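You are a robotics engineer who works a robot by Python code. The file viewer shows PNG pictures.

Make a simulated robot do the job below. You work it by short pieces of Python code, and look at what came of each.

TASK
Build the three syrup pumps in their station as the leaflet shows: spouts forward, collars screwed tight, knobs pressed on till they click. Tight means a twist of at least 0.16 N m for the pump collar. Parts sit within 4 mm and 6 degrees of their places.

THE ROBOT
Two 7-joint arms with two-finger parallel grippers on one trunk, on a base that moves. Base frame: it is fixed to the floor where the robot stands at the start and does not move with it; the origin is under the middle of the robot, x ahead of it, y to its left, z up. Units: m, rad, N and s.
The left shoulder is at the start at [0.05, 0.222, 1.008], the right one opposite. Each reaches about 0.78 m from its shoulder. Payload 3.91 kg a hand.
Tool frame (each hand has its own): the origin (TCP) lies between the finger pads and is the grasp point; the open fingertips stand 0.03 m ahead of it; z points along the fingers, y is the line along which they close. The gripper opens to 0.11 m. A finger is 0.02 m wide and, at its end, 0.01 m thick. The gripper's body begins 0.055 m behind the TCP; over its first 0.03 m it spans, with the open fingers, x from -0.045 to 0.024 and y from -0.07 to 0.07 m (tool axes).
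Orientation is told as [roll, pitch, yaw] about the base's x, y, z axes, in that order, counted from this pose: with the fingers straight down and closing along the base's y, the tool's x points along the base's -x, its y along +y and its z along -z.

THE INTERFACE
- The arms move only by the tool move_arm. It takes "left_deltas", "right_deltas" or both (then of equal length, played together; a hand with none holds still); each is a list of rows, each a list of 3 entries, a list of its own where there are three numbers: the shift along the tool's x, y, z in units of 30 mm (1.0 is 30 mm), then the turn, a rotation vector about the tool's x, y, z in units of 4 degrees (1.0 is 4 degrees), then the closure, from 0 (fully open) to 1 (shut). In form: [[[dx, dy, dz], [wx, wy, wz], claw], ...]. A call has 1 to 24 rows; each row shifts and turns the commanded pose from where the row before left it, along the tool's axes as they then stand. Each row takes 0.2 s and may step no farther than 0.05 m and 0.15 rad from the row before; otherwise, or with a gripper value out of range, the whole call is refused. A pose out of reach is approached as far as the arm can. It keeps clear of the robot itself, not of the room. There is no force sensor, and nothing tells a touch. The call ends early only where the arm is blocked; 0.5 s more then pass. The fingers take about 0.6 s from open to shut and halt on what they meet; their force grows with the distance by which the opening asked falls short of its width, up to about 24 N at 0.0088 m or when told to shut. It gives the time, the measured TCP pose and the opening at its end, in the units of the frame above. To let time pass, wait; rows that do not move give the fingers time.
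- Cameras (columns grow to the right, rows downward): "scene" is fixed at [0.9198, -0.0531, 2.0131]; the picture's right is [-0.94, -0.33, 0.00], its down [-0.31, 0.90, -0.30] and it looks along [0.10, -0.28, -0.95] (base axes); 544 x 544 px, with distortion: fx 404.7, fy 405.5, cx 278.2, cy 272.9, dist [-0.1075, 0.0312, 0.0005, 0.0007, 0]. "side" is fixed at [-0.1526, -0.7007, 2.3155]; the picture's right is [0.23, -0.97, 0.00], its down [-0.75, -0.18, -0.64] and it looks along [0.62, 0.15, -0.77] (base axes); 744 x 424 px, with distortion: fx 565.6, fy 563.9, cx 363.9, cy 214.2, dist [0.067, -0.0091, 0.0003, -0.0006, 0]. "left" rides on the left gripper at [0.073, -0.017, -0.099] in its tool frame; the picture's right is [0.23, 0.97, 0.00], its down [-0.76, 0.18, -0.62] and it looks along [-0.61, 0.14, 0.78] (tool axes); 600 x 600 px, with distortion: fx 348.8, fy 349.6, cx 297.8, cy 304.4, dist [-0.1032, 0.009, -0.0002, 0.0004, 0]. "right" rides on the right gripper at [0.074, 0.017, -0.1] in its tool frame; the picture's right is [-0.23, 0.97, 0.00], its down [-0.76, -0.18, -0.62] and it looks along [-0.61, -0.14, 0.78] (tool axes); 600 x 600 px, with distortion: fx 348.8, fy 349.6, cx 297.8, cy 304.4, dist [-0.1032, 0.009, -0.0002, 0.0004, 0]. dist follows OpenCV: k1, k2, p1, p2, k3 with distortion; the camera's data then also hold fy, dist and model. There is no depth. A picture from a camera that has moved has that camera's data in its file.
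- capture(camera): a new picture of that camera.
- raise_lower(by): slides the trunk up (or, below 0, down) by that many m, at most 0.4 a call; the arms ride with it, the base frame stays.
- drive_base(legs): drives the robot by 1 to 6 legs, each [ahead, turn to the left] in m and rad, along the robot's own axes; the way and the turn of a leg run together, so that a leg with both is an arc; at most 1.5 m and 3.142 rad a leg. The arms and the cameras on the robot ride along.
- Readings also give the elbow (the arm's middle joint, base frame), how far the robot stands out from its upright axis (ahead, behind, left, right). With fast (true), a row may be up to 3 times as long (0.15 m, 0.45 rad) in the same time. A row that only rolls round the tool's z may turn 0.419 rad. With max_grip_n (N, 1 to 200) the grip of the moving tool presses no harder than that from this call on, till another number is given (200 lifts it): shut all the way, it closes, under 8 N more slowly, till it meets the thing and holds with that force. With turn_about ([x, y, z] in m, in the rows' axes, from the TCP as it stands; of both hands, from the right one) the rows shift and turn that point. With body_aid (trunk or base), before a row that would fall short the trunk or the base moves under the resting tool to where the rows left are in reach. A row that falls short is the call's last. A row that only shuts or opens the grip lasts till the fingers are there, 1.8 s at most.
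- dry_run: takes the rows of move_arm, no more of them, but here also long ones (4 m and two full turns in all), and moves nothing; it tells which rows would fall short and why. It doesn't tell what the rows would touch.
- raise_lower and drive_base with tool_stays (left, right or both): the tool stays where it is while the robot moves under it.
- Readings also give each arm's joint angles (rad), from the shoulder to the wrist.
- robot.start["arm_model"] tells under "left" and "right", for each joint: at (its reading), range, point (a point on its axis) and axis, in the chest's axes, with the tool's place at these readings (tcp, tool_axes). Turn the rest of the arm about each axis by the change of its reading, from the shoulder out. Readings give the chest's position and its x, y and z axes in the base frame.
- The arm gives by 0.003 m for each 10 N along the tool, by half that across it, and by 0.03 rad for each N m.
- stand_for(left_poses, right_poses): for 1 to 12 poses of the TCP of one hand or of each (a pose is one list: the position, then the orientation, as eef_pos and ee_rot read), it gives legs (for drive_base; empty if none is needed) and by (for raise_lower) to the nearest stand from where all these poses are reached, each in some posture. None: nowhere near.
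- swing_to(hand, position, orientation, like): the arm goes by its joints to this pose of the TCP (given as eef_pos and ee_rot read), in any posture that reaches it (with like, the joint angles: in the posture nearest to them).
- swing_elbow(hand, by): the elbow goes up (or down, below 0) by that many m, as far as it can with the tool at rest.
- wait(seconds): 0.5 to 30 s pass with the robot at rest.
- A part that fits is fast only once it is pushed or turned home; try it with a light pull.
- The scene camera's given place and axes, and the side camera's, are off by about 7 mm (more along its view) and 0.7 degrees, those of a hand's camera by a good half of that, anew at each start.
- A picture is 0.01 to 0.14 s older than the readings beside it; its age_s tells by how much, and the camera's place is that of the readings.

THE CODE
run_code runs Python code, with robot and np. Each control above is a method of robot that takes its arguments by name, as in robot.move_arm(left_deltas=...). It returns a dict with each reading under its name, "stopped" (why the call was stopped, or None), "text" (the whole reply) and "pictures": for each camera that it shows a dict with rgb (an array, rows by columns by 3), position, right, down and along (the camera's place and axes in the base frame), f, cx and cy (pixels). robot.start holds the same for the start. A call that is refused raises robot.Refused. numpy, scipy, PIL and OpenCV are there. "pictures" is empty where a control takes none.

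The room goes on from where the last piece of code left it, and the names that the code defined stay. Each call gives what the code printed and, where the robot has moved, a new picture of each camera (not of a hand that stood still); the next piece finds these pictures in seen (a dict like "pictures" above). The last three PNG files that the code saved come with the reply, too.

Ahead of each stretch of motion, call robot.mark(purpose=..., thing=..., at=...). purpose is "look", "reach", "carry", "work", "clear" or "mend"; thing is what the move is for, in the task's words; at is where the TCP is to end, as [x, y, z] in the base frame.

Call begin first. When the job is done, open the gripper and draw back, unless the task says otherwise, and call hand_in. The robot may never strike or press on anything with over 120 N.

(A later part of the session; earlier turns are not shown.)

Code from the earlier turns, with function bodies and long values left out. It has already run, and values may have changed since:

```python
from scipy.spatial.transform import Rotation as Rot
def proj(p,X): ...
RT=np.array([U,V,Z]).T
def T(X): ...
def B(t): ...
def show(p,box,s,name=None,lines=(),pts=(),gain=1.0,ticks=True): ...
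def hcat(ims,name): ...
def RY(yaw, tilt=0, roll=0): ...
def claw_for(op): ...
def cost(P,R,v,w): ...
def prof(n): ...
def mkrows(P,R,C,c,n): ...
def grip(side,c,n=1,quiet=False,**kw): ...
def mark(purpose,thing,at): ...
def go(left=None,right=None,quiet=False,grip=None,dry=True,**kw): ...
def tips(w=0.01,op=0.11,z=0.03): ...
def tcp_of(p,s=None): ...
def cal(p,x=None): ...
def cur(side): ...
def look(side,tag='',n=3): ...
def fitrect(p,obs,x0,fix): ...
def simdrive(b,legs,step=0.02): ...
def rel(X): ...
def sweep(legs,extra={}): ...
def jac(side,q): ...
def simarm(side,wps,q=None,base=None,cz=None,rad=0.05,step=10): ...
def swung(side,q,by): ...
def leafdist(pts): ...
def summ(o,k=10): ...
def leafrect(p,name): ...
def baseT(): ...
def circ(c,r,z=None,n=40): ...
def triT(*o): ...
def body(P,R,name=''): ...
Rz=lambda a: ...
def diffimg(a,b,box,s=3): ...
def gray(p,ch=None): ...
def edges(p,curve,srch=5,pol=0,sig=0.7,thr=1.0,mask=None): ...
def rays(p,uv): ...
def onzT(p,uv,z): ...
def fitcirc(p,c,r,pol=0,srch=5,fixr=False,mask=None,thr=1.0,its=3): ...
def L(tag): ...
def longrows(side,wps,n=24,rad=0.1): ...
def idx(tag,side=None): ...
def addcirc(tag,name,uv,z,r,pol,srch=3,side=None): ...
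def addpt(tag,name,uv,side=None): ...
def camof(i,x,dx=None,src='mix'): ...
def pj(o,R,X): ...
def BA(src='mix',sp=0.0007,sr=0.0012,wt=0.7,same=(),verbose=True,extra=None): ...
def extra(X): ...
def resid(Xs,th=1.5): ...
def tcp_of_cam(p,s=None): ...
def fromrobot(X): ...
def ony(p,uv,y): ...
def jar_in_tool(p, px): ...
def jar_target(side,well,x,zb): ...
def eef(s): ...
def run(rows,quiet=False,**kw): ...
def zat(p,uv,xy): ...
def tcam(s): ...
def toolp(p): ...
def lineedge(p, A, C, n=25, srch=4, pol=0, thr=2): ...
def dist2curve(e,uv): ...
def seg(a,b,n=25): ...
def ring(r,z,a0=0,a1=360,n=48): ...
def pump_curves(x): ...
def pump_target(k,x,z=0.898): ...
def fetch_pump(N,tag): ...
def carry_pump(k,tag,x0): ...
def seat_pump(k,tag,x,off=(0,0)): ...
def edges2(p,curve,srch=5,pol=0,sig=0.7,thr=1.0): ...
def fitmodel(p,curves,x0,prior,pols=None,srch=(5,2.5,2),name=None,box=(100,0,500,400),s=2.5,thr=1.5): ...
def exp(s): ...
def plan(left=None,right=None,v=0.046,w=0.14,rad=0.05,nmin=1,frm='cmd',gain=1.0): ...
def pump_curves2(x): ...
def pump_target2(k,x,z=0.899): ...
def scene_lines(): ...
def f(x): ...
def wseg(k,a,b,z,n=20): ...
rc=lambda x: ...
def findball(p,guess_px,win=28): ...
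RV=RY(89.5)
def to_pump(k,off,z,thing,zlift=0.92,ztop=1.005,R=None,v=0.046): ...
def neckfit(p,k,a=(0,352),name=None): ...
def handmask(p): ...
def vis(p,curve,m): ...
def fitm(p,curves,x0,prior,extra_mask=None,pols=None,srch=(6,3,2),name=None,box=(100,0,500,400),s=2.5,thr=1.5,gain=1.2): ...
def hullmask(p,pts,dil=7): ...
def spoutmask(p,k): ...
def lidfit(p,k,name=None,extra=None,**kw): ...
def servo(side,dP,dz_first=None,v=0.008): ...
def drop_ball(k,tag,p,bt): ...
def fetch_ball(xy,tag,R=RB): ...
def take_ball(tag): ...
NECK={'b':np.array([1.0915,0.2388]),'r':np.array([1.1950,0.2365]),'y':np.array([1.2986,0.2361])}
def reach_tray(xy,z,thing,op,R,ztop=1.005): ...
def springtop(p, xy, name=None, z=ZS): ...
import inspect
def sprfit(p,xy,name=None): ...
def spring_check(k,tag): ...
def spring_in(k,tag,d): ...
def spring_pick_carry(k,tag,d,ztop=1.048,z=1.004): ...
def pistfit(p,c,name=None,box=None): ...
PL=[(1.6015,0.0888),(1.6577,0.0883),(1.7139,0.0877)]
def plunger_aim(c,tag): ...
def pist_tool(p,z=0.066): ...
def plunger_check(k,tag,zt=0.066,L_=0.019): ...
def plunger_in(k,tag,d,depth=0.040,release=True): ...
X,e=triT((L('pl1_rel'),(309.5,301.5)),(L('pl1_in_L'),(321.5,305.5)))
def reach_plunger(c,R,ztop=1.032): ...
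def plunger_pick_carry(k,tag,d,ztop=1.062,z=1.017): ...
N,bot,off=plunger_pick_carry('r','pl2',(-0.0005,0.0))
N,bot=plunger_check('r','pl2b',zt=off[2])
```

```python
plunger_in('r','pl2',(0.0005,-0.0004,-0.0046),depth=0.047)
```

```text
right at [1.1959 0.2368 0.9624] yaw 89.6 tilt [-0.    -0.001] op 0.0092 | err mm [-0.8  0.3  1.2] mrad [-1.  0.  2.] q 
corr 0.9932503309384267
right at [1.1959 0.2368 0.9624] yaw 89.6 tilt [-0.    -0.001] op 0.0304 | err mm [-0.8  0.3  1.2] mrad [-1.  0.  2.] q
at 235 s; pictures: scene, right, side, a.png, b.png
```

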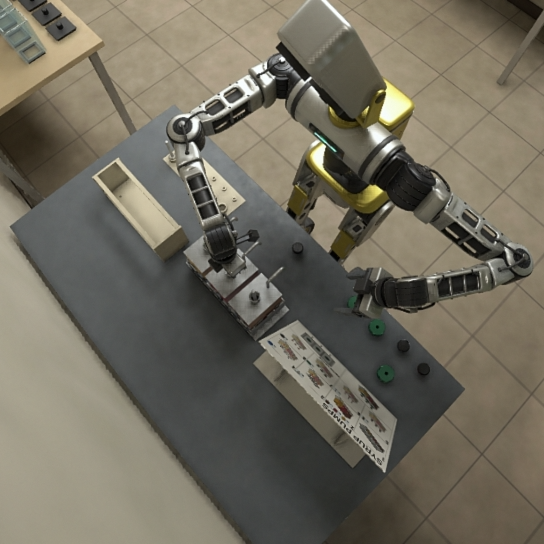

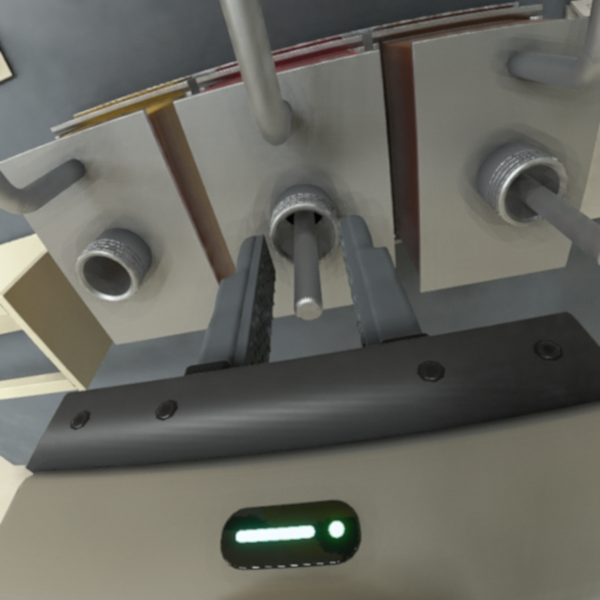

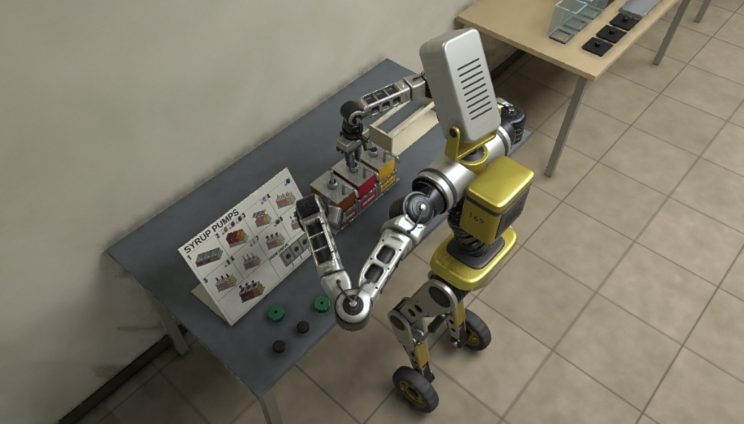

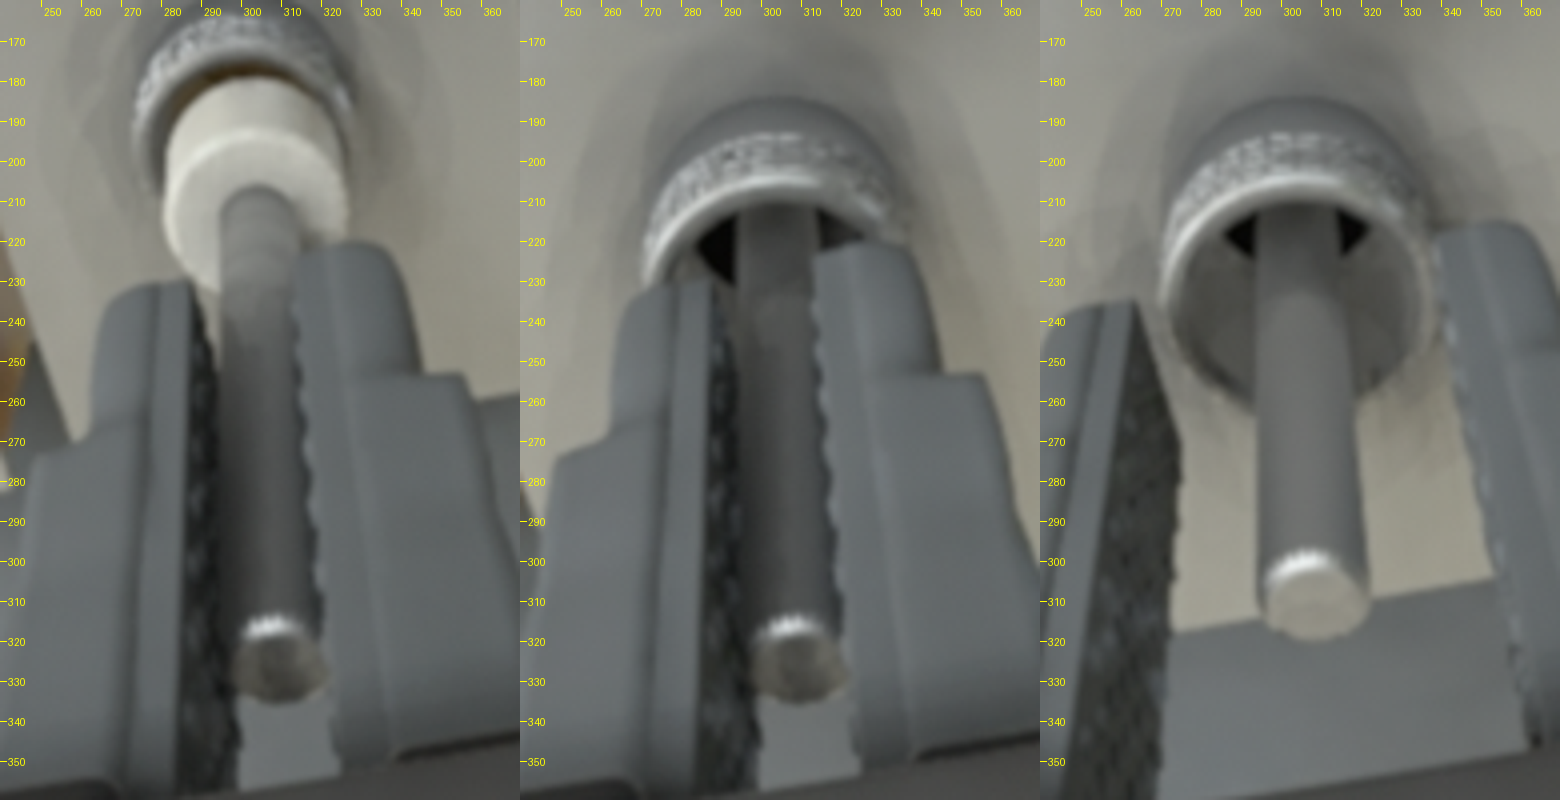

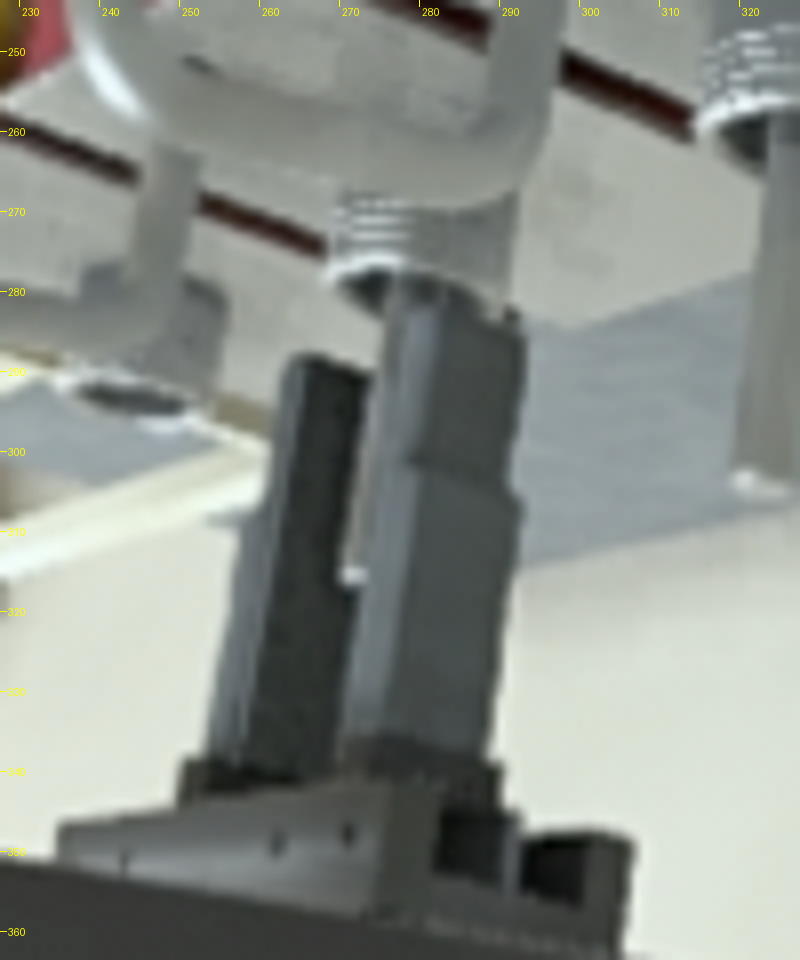

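```python
PL[2]=(1.7137,0.0873)
reach_plunger(PL[2],RY(65))
cc,ct=plunger_aim(PL[2],'pl3')
```

```text
right at [1.7152 0.0883 0.907 ] yaw 65.1 tilt [-0.0014  0.0018] op 0.0304 | err mm [1.5 1.  1. ] mrad [2. 1. 1.] q 
TCP [1.7134 0.0881 0.9048] piston [1.7129 0.0873] 0.011696430626016201 0.06920031227438601 rod top [1.7127 0.087  0.869 ] 0.004042130702483942 0.09210234643383577 diff [-0.5 -0.8] [-0.7 -1.1]
at 238 s; pictures: scene, right, side, a.png
```

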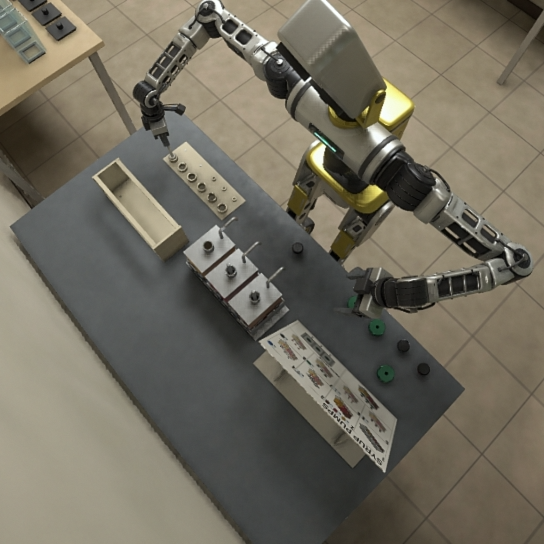

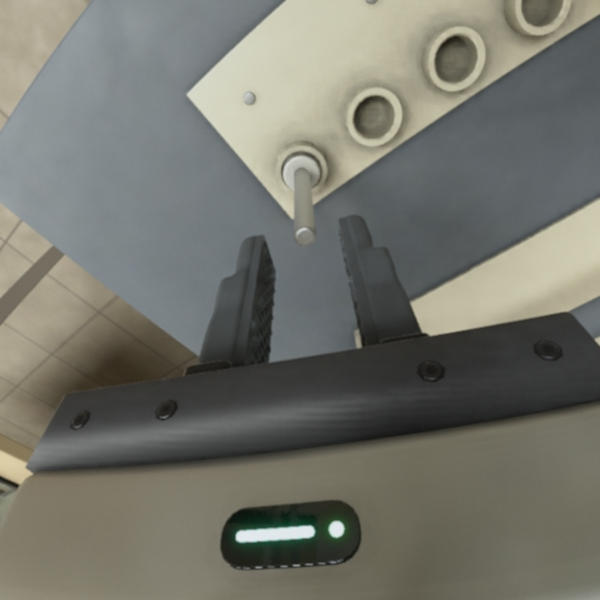

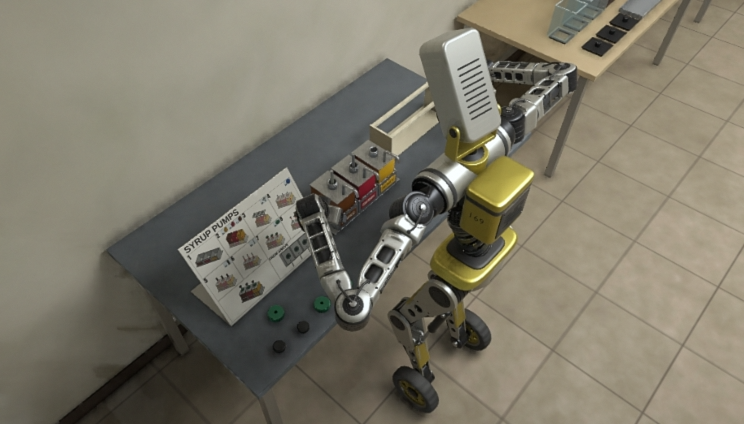

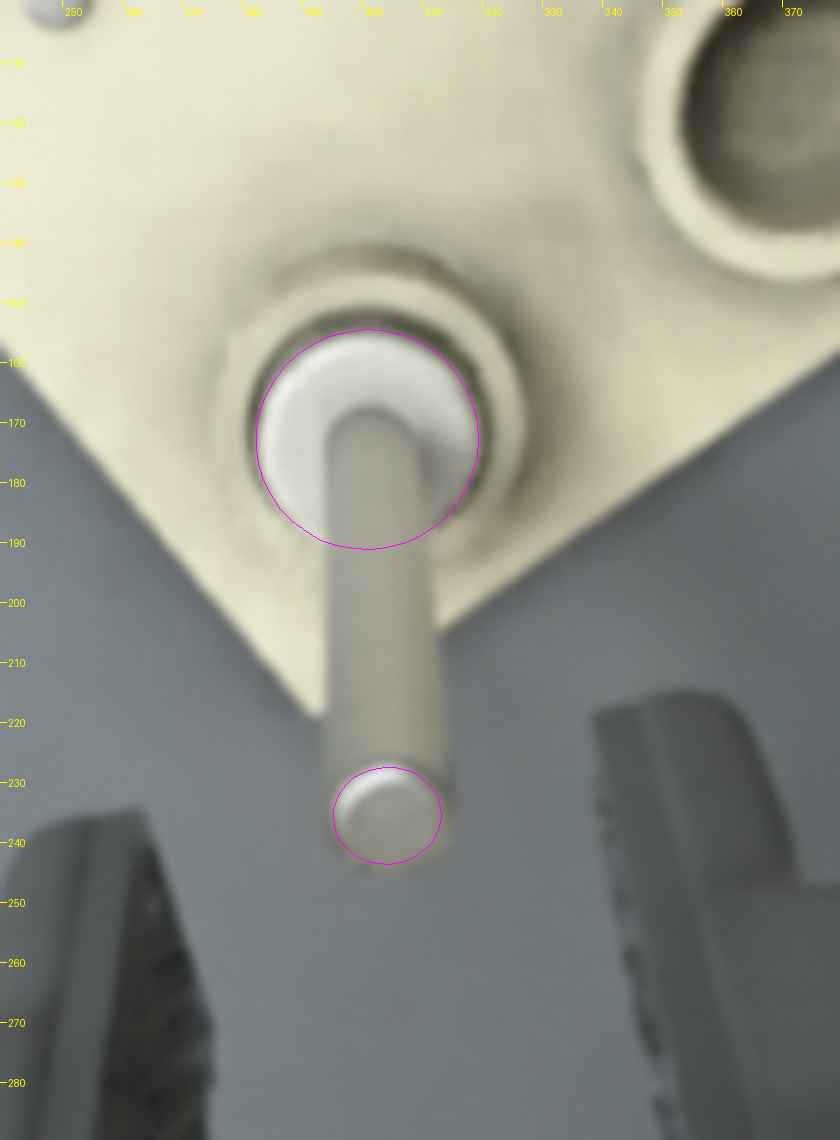

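```python
N,bot,off=plunger_pick_carry('y','pl3',(-0.0001,-0.0001),ztop=1.048,z=1.016)
```

```text
right at [1.7116 0.089  0.851 ] yaw 65.1 tilt [-0.0014  0.0018] op 0.0304 | err mm [-2.   1.8  0.9] mrad [2. 1. 1.] q 
right at [1.7134 0.0876 0.8505] yaw 65.1 tilt [-0.0005  0.0013] op 0.0093 | err mm [-0.2  0.4  0.4] mrad [1. 0. 1.] q [1.258, 1.566, -1.778, 1.663, -1.627, 1.051, -2.615]
off [-0.0004 -0.0004  0.0672] 0.06689641113961944
right at [1.297  0.2358 1.0165] yaw 89.8 tilt [0. 0.] op 0.0093 | err mm [-1.2  0.1  0.5] mrad [ 0. -0.  5.] q [1.623, 0.497, -1.59, 1.637, -1.525, 1.571, -2.018]
neck [1.2979 0.235  0.9227] -0.14 0.11 piston [0.0001 0.0005 0.012 ] 0.07542045717304938 bottom [1.2956 0.2357 0.9298] diff mm [ 2.3 -0.7 -7.1]
at 244 s; pictures: scene, right, side, b.png, a.png
```

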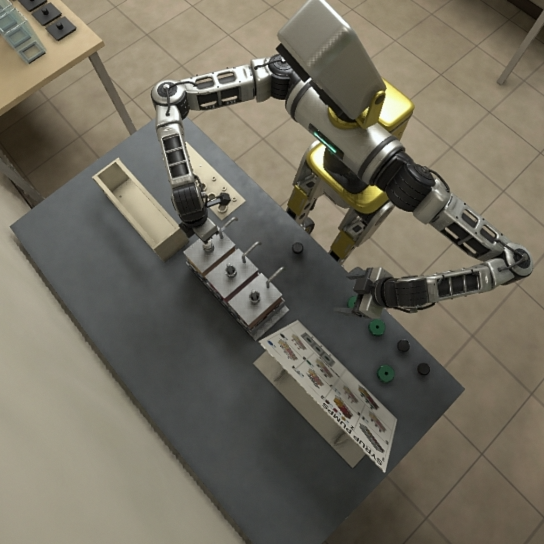

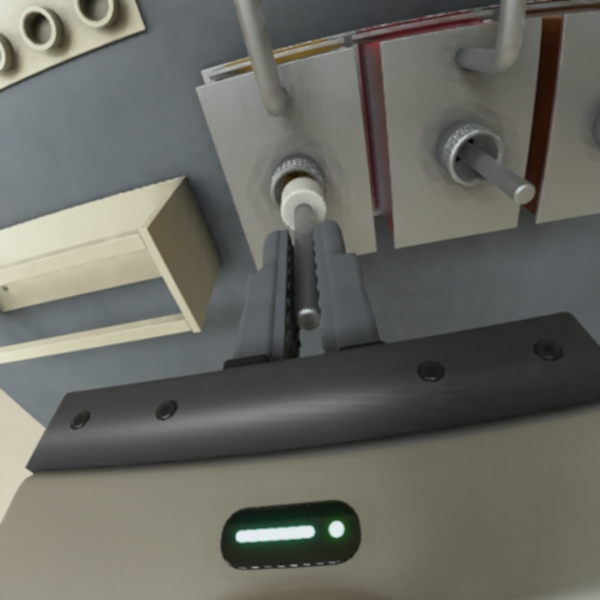

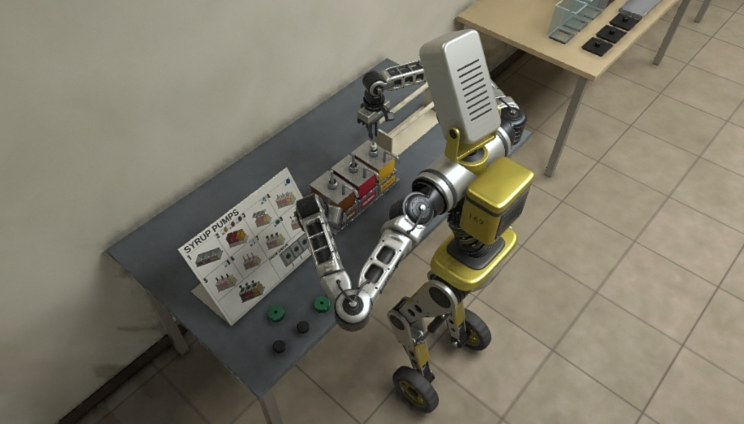

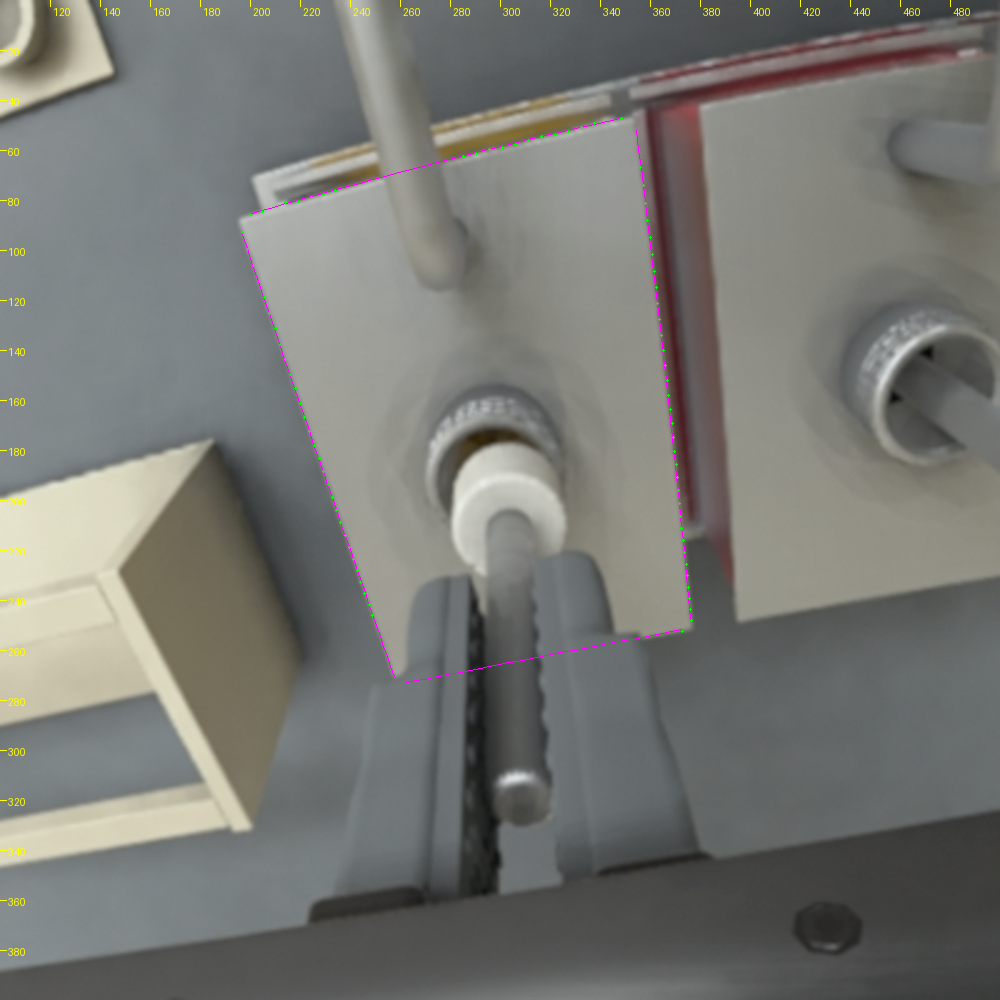

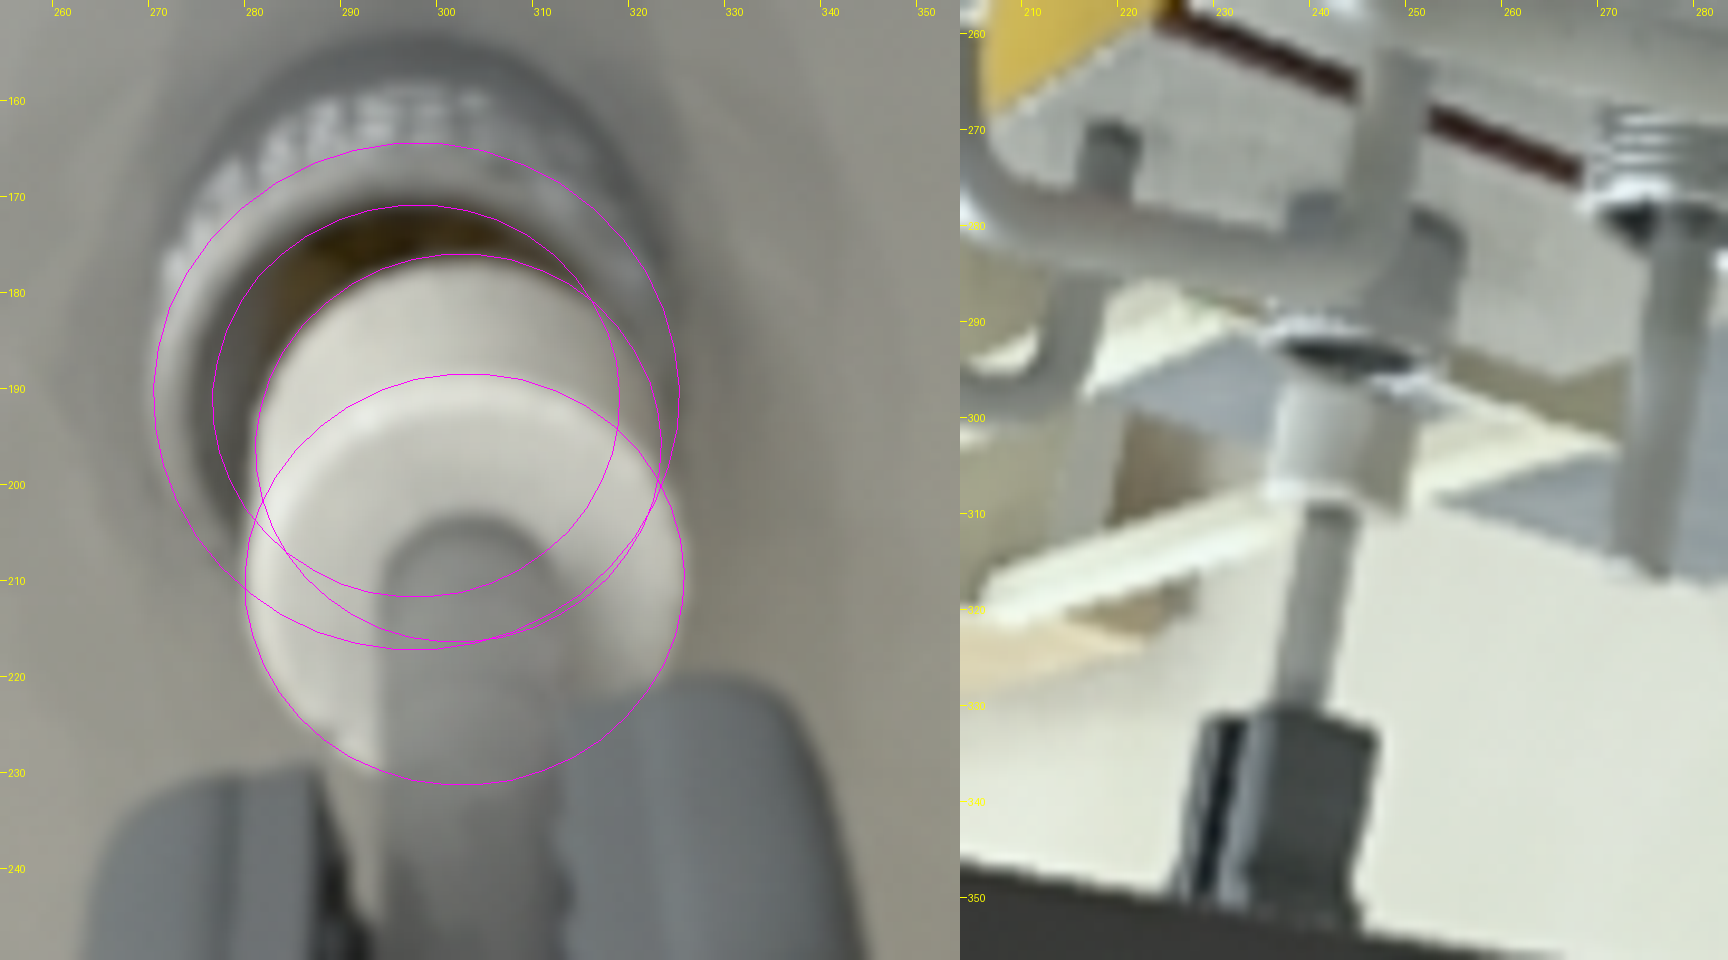

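```python
mark('carry','plunger',[N[0],N[1],0.963])
servo('right',[0.0019,-0.0004,-0.0028],v=0.008)
N,bot=plunger_check('y','pl3b',zt=off[2]);d=N-bot
if np.hypot(*d[:2])<0.0011 and d[2]<-0.002:
    plunger_in('y','pl3',(0.65*d[0],0.65*d[1],d[2]),depth=0.047)
```

```text
right at [1.2999 0.2354 1.0152] yaw 89.8 tilt [0.    0.002] op 0.0093 | err mm [-0.2  0.2  2. ] mrad [ 2. -0.  5.] q 
neck [1.2987 0.2366 0.9234] -0.21 0.08 piston [0.     0.0007 0.012 ] 0.11334496132447452 bottom [1.2984 0.2369 0.9279] diff mm [ 0.2 -0.3 -4.5]
right at [1.2998 0.2359 0.963 ] yaw 89.8 tilt [0.    0.002] op 0.0093 | err mm [-0.5  0.9  1.3] mrad [ 2. -0.  5.] q 
corr 0.9927962689177454
right at [1.2997 0.236  0.963 ] yaw 89.8 tilt [0.    0.002] op 0.0305 | err mm [-0.5  0.9  1.3] mrad [ 2. -0.  5.] q
at 247 s; pictures: scene, right, side, a.png, b.png
```

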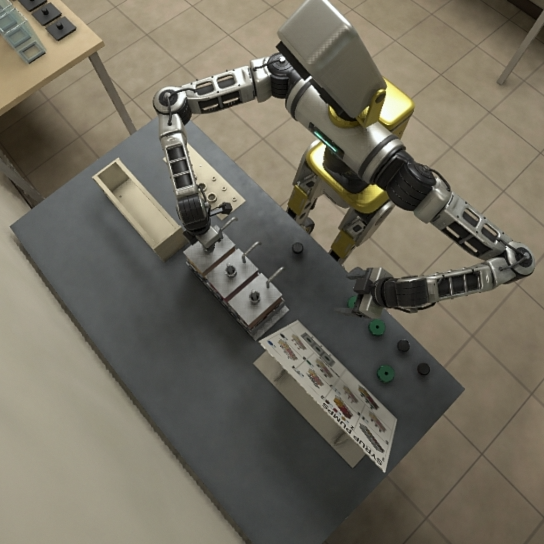

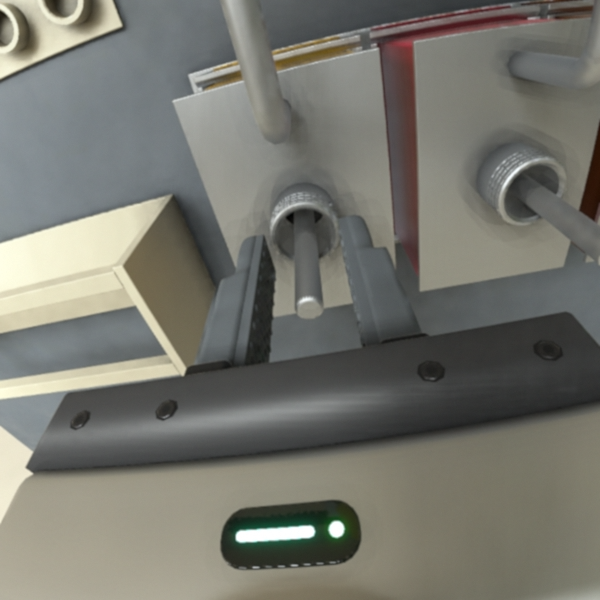

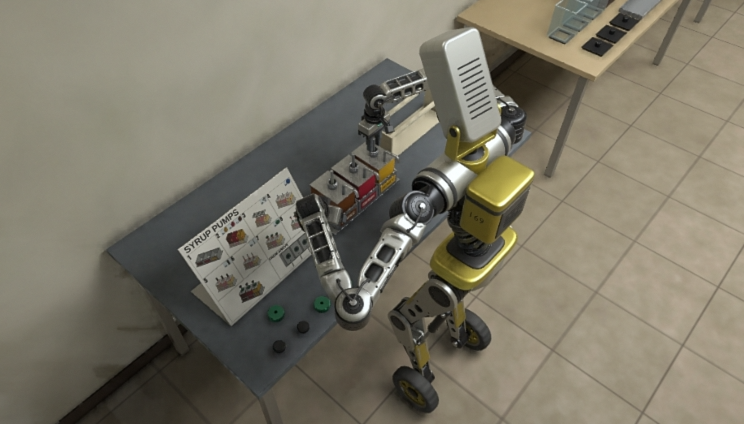

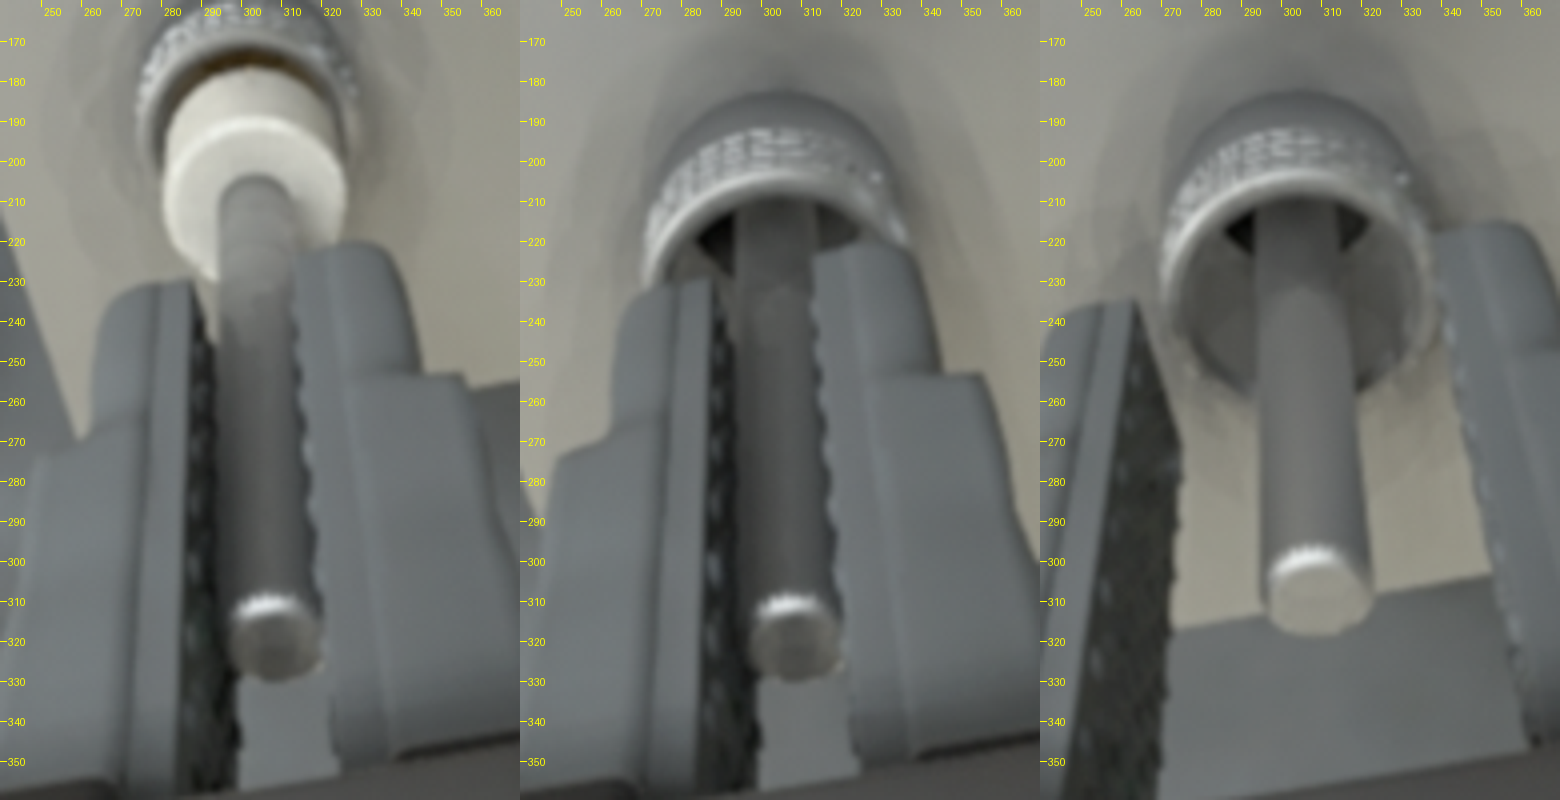

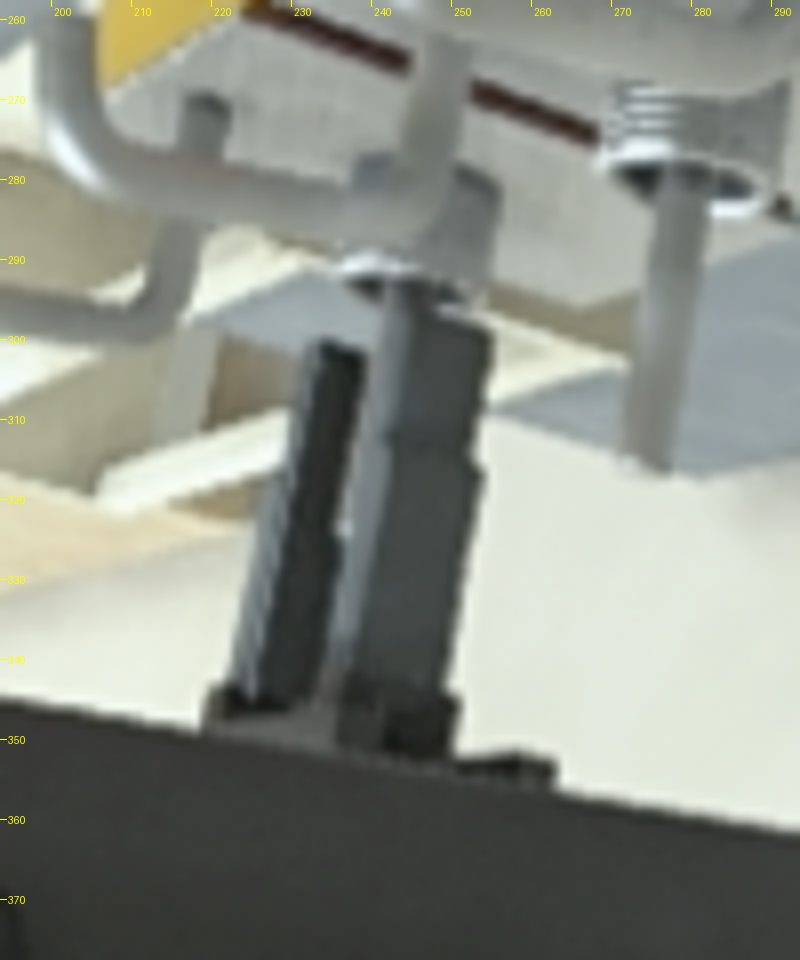

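```python
def rodtop(p,k,N,z=0.978):
    c,r,e,n=fitcirc(p,[N[0],N[1],N[2]+0.055],0.0045,pol=0,srch=5);return c,r,e
ims=[]
for k,tag in (('b','pl1_rel'),('r','pl2_rel'),('y','pl3_rel')):
    p=L(tag)
    em=hullmask(p,np.vstack([circ([*NECK[k],0.98],0.008),circ([*NECK[k],0.92],0.008)]))
    N,yw,er=lidfit(p,k,extra=em);c,r,e=rodtop(p,k,N);print(k,N,yw,er,'rod',(c-N)*1e3,r,e)
    ims.append(show(p,(230,60,380,340),3.5,lines=[circ(N,0.016),circ(c,r),circ(N+[0,-0.045,-0.024],0.005),circ(N+[0,-0.045,0.025],0.005)],gain=1.2))
hcat(ims,'a.png')
p=L('pl3_rel');show(p,(440,0,600,280),4,'b.png',gain=1.2,lines=[circ([NECK['r'][0],NECK['r'][1]-0.045,0.899],0.005),circ([NECK['r'][0],NECK['r'][1]-0.045,0.94],0.005)])
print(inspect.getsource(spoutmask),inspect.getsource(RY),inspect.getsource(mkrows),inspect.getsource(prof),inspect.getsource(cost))
```

```text
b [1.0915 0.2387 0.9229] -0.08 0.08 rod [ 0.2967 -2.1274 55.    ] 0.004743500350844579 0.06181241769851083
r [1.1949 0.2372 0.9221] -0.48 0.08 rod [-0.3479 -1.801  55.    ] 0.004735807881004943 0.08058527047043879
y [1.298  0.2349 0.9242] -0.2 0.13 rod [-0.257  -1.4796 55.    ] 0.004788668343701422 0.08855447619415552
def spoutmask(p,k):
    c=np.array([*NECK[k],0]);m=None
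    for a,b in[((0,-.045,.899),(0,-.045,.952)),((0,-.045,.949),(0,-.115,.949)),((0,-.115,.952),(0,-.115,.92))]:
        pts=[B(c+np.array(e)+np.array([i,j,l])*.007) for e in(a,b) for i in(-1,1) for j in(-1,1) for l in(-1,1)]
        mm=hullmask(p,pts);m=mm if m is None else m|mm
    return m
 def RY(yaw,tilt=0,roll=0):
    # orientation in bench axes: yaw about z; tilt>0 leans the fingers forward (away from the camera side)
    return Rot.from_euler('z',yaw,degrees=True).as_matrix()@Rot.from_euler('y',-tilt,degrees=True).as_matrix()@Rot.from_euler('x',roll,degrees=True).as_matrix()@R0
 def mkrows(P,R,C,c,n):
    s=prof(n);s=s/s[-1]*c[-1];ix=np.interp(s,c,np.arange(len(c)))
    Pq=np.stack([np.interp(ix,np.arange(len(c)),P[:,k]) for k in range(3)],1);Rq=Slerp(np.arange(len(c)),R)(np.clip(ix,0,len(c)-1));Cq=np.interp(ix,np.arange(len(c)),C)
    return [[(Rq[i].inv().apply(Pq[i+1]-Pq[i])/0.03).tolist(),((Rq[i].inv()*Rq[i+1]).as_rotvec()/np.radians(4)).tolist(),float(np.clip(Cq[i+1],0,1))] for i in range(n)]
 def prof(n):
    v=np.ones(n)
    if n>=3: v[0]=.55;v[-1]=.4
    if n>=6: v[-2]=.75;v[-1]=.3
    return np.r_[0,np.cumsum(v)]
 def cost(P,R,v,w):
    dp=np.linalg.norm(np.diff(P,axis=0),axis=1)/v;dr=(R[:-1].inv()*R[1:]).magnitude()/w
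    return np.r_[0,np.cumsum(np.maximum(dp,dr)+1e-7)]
at 247 s; pictures: a.png, b.png
```

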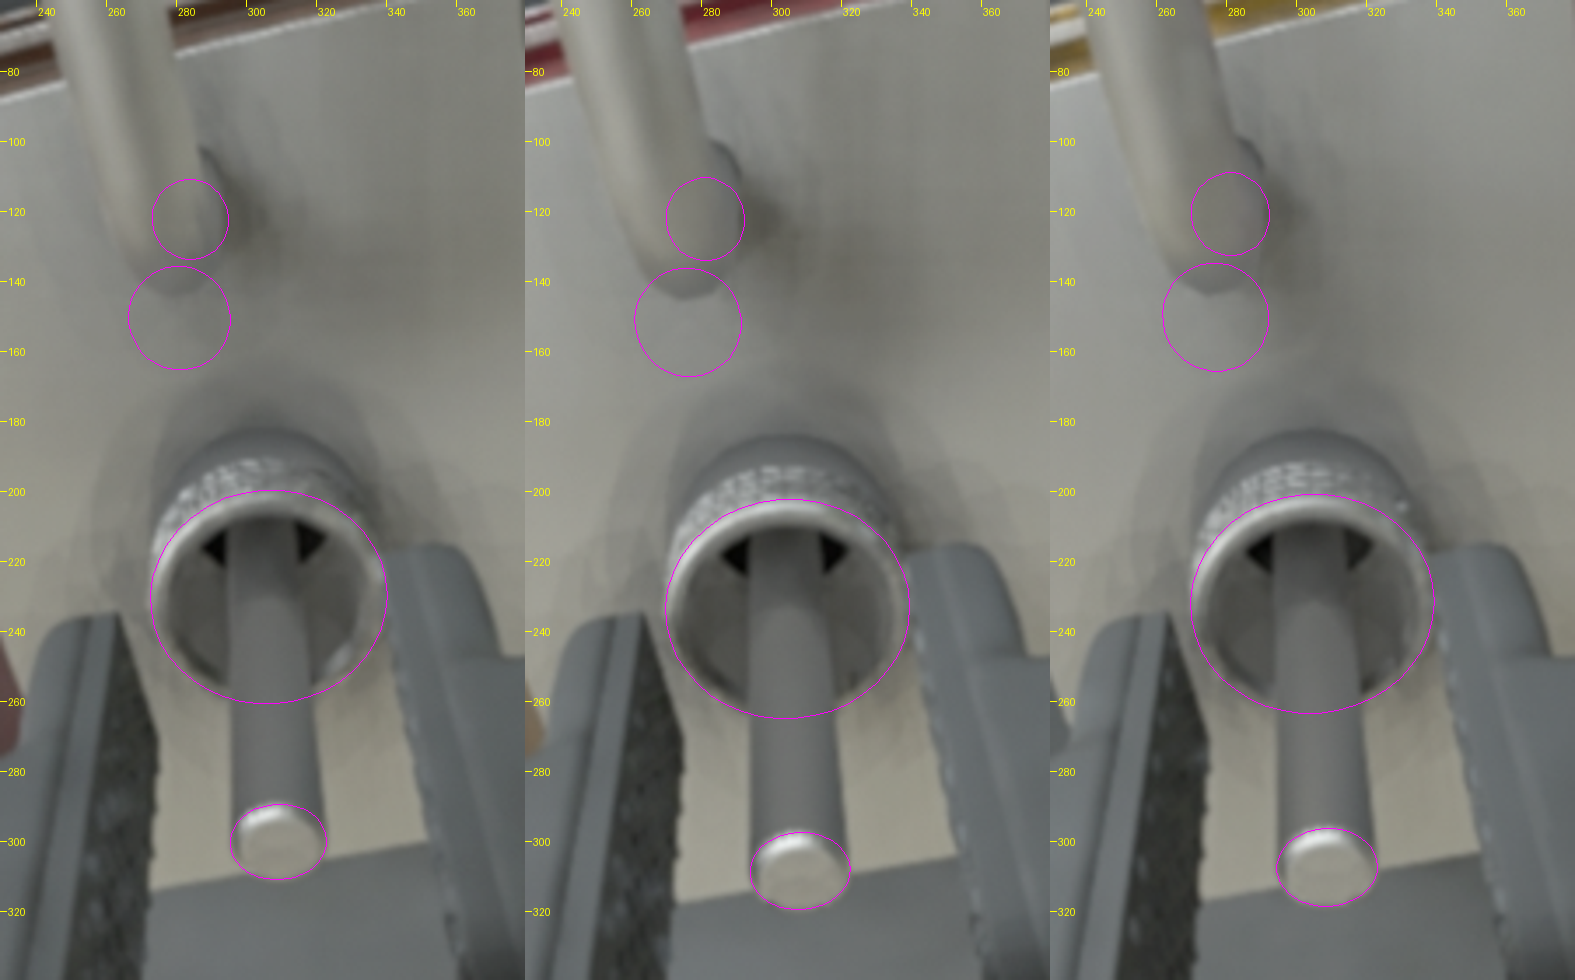

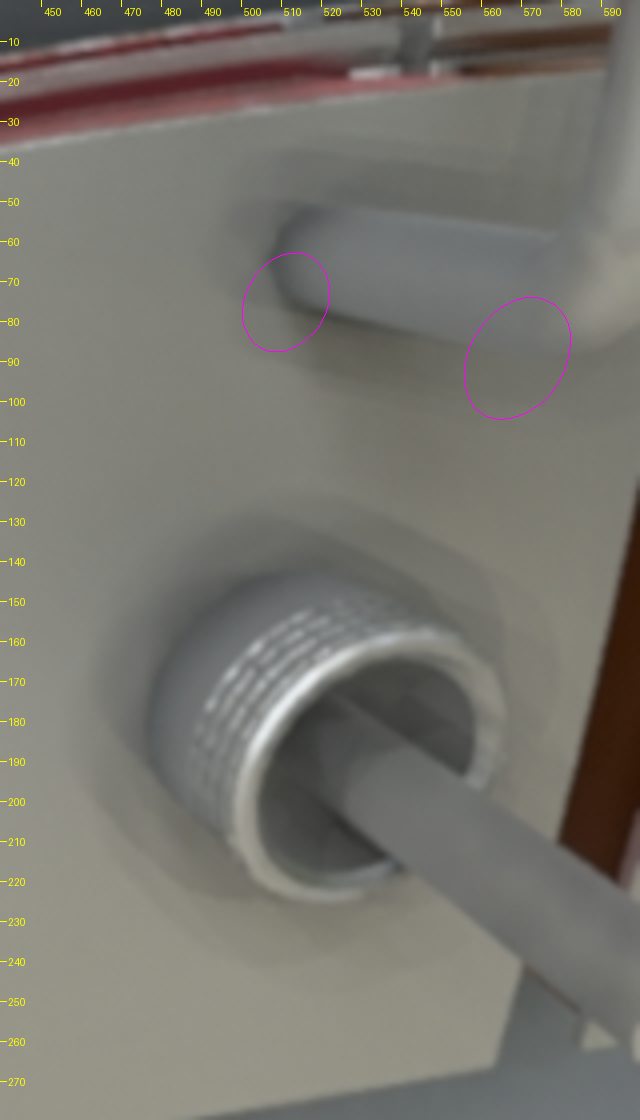

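```python
def relray(p,k,z0=0.053):
    em=hullmask(p,np.vstack([circ([*NECK[k],0.98],0.008),circ([*NECK[k],0.92],0.008)]))
    N,yw,er=lidfit(p,k,extra=em)
    c,r,e,n=fitcirc(p,[N[0],N[1],N[2]+z0],0.0047,pol=0,srch=4)
    o=T(np.array(p['position']));return o-N,(c-o)/np.linalg.norm(c-o),c,r,N,er
ims=[]
for k,tags in (('b',['pl1_rel','pl2_above','pl2b_above']),('r',['pl2_rel','pl3_above','pl3b_above'])):
    A=np.zeros((3,3));b_=np.zeros(3)
    for t in tags:
        p=L(t);o,d,c,r,N,er=relray(p,k);M=np.eye(3)-np.outer(d,d);A+=M;b_+=M@o;print(k,t,N,er,r)
        u=proj(p,B(c))[0].round().astype(int);ims.append(show(p,(u[0]-22,u[1]-22,u[0]+22,u[1]+22),6,lines=[circ(c,r)],ticks=False))
    print(k,'rod top rel neck mm',np.linalg.solve(A,b_)*1e3)
hcat(ims,'a.png')
# right hand as side camera
o_t,Rc=tcam('right')
def camview(P,R):
    q=dict(L('pl3_rel'));q['position']=B(P+R@o_t);M=RT@R@Rc;q['right'],q['down'],q['along']=M.T;return q
res=[]
P0,_=exp('right')
for yaw in (110,120,130,140,150):
  for tilt in (0,15,30,45):
    for roll in (-45,-30,-15,0,15,30,45):
      R=RY(yaw,tilt,roll)
      for Pp in ([1.47,0.12,1.0],[1.48,0.18,1.0],[1.46,0.08,1.03]):
        q=camview(np.array(Pp),R);uv=proj(q,B(np.array([[*NECK[k],z] for k in 'bry' for z in (0.9,0.99)])))
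        if (uv[:,0]>60).all() and (uv[:,0]<540).all() and (uv[:,1]<300).all() and (uv[:,1]>40).all():
            ang=np.degrees(Rot.from_matrix(R@RV.T).magnitude());res.append((ang,yaw,tilt,roll,Pp,uv.min(0).round(),uv.max(0).round()))
res.sort(key=lambda x:x[0])
for x in res[:25]:
    o=simarm('right',[([P0[0],P0[1],1.03],None),(x[4],RY(*x[1:4]))],step=20);print(round(x[0]),x[1:],o[-1][0].round(2),o[-1][1][3].round(2))
```

```text
b pl1_rel [1.0915 0.2387 0.9229] 0.08 0.004842416003655154
b pl2_above [1.0917 0.2397 0.923 ] 0.07 0.004843623653168902
b pl2b_above [1.0916 0.2382 0.9241] 0.08 0.004913068606657731
b rod top rel neck mm [ 0.6111 -0.0809 52.4725]
r pl2_rel [1.1949 0.2372 0.9221] 0.08 0.004841895026274872
r pl3_above [1.1946 0.2367 0.9236] 0.13 0.00497901159749617
r pl3b_above [1.1955 0.2383 0.9237] 0.13 0.004920211609459508
r rod top rel neck mm [ 0.0605  0.2432 52.3531]
49 (110, 0, 45, [1.48, 0.18, 1.0], array([364., 236.]), array([522., 292.])) [ 1.27  1.16 -1.37  1.54 -0.9   1.52 -3.2 ] [ 1.69 -0.05  1.16]
50 (110, 30, 30, [1.48, 0.18, 1.0], array([376., 174.]), array([530., 259.])) [ 1.28  1.45 -1.44  1.94 -1.09  0.94 -3.38] [ 1.71 -0.13  1.18]
54 (110, 15, 45, [1.48, 0.18, 1.0], array([338., 209.]), array([484., 276.])) [ 1.21  1.28 -1.35  1.66 -0.86  1.31 -3.41] [ 1.7  -0.08  1.16]
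54 (110, 45, 15, [1.46, 0.08, 1.03], array([343., 161.]), array([499., 254.])) [ 1.42  1.93 -1.64  2.57 -1.6   0.6  -3.04] [ 1.7  -0.27  1.21]
54 (120, 45, 0, [1.46, 0.08, 1.03], array([372., 180.]), array([521., 266.])) [ 1.47  1.91 -1.66  2.65 -1.95  0.69 -2.82] [ 1.7  -0.26  1.2 ]
56 (120, 30, 30, [1.48, 0.18, 1.0], array([352., 213.]), array([486., 286.])) [ 1.27  1.39 -1.4   1.85 -1.01  1.08 -3.57] [ 1.71 -0.11  1.18]
58 (130, 45, -15, [1.46, 0.08, 1.03], array([399., 183.]), array([535., 286.])) [ 1.49  1.89 -1.74  2.74 -2.31  0.77 -2.65] [ 1.7  -0.26  1.2 ]
59 (120, 45, 15, [1.47, 0.12, 1.0], array([349., 191.]), array([486., 282.])) [ 1.35  1.74 -1.64  2.32 -1.32  0.58 -3.46] [ 1.71 -0.21  1.2 ]
59 (120, 45, 15, [1.48, 0.18, 1.0], array([400., 158.]), array([534., 254.])) [ 1.32  1.56 -1.56  2.11 -1.26  0.63 -3.49] [ 1.71 -0.16  1.19]
59 (120, 45, 15, [1.46, 0.08, 1.03], array([309., 188.]), array([448., 269.])) [ 1.43  1.9  -1.62  2.48 -1.31  0.66 -3.42] [ 1.7  -0.26  1.21]
60 (130, 45, 0, [1.47, 0.12, 1.0], array([374., 202.]), array([502., 294.])) [ 1.39  1.76 -1.68  2.41 -1.71  0.57 -3.21] [ 1.71 -0.22  1.2 ]
60 (130, 45, 0, [1.46, 0.08, 1.03], array([335., 191.]), array([465., 274.])) [ 1.46  1.91 -1.64  2.57 -1.64  0.66 -3.23] [ 1.7  -0.26  1.2 ]
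61 (110, 30, 45, [1.48, 0.18, 1.0], array([317., 177.]), array([451., 254.])) [ 1.15  1.38 -1.34  1.74 -0.77  1.1  -3.68] [ 1.71 -0.11  1.17]
61 (110, 45, 30, [1.47, 0.12, 1.0], array([321., 163.]), array([462., 265.])) [ 1.29  1.73 -1.63  2.22 -0.95  0.6  -3.73] [ 1.71 -0.21  1.2 ]
61 (110, 45, 30, [1.48, 0.18, 1.0], array([366., 131.]), array([505., 228.])) [ 1.22  1.55 -1.5   2.01 -0.92  0.66 -3.72] [ 1.71 -0.16  1.19]
61 (110, 45, 30, [1.46, 0.08, 1.03], array([280., 165.]), array([424., 260.])) [ 1.39  1.89 -1.64  2.39 -0.99  0.66 -3.64] [ 1.7  -0.25  1.21]
64 (140, 45, -15, [1.46, 0.08, 1.03], array([360., 187.]), array([477., 289.])) [ 1.47  1.93 -1.7   2.66 -2.01  0.64 -3.05] [ 1.7  -0.27  1.2 ]
65 (130, 45, 15, [1.47, 0.12, 1.0], array([315., 211.]), array([436., 296.])) [ 1.32  1.7  -1.6   2.23 -1.09  0.69 -3.78] [ 1.71 -0.2   1.2 ]
65 (130, 45, 15, [1.48, 0.18, 1.0], array([367., 178.]), array([480., 270.])) [ 1.28  1.52 -1.5   2.01 -1.05  0.75 -3.79] [ 1.71 -0.15  1.19]
65 (130, 45, 15, [1.46, 0.08, 1.03], array([274., 205.]), array([401., 284.])) [ 1.41  1.85 -1.59  2.39 -1.1   0.76 -3.7 ] [ 1.71 -0.24  1.2 ]
67 (140, 45, 0, [1.48, 0.18, 1.0], array([394., 188.]), array([495., 287.])) [ 1.36  1.55 -1.58  2.12 -1.32  0.66 -3.67] [ 1.71 -0.16  1.19]
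67 (140, 45, 0, [1.46, 0.08, 1.03], array([299., 199.]), array([414., 282.])) [ 1.45  1.89 -1.62  2.49 -1.36  0.7  -3.59] [ 1.7  -0.26  1.2 ]
67 (120, 30, 45, [1.48, 0.18, 1.0], array([297., 218.]), array([418., 284.])) [ 1.15  1.29 -1.32  1.63 -0.77  1.28 -3.78] [ 1.7  -0.09  1.16]
67 (120, 45, 30, [1.47, 0.12, 1.0], array([291., 195.]), array([417., 285.])) [ 1.24  1.66 -1.56  2.12 -0.81  0.76 -3.93] [ 1.71 -0.19  1.2 ]
67 (120, 45, 30, [1.48, 0.18, 1.0], array([336., 166.]), array([456., 250.])) [ 1.18  1.49 -1.43  1.9  -0.81  0.84 -3.92] [ 1.71 -0.14  1.18]
at 247 s; pictures: a.png
```

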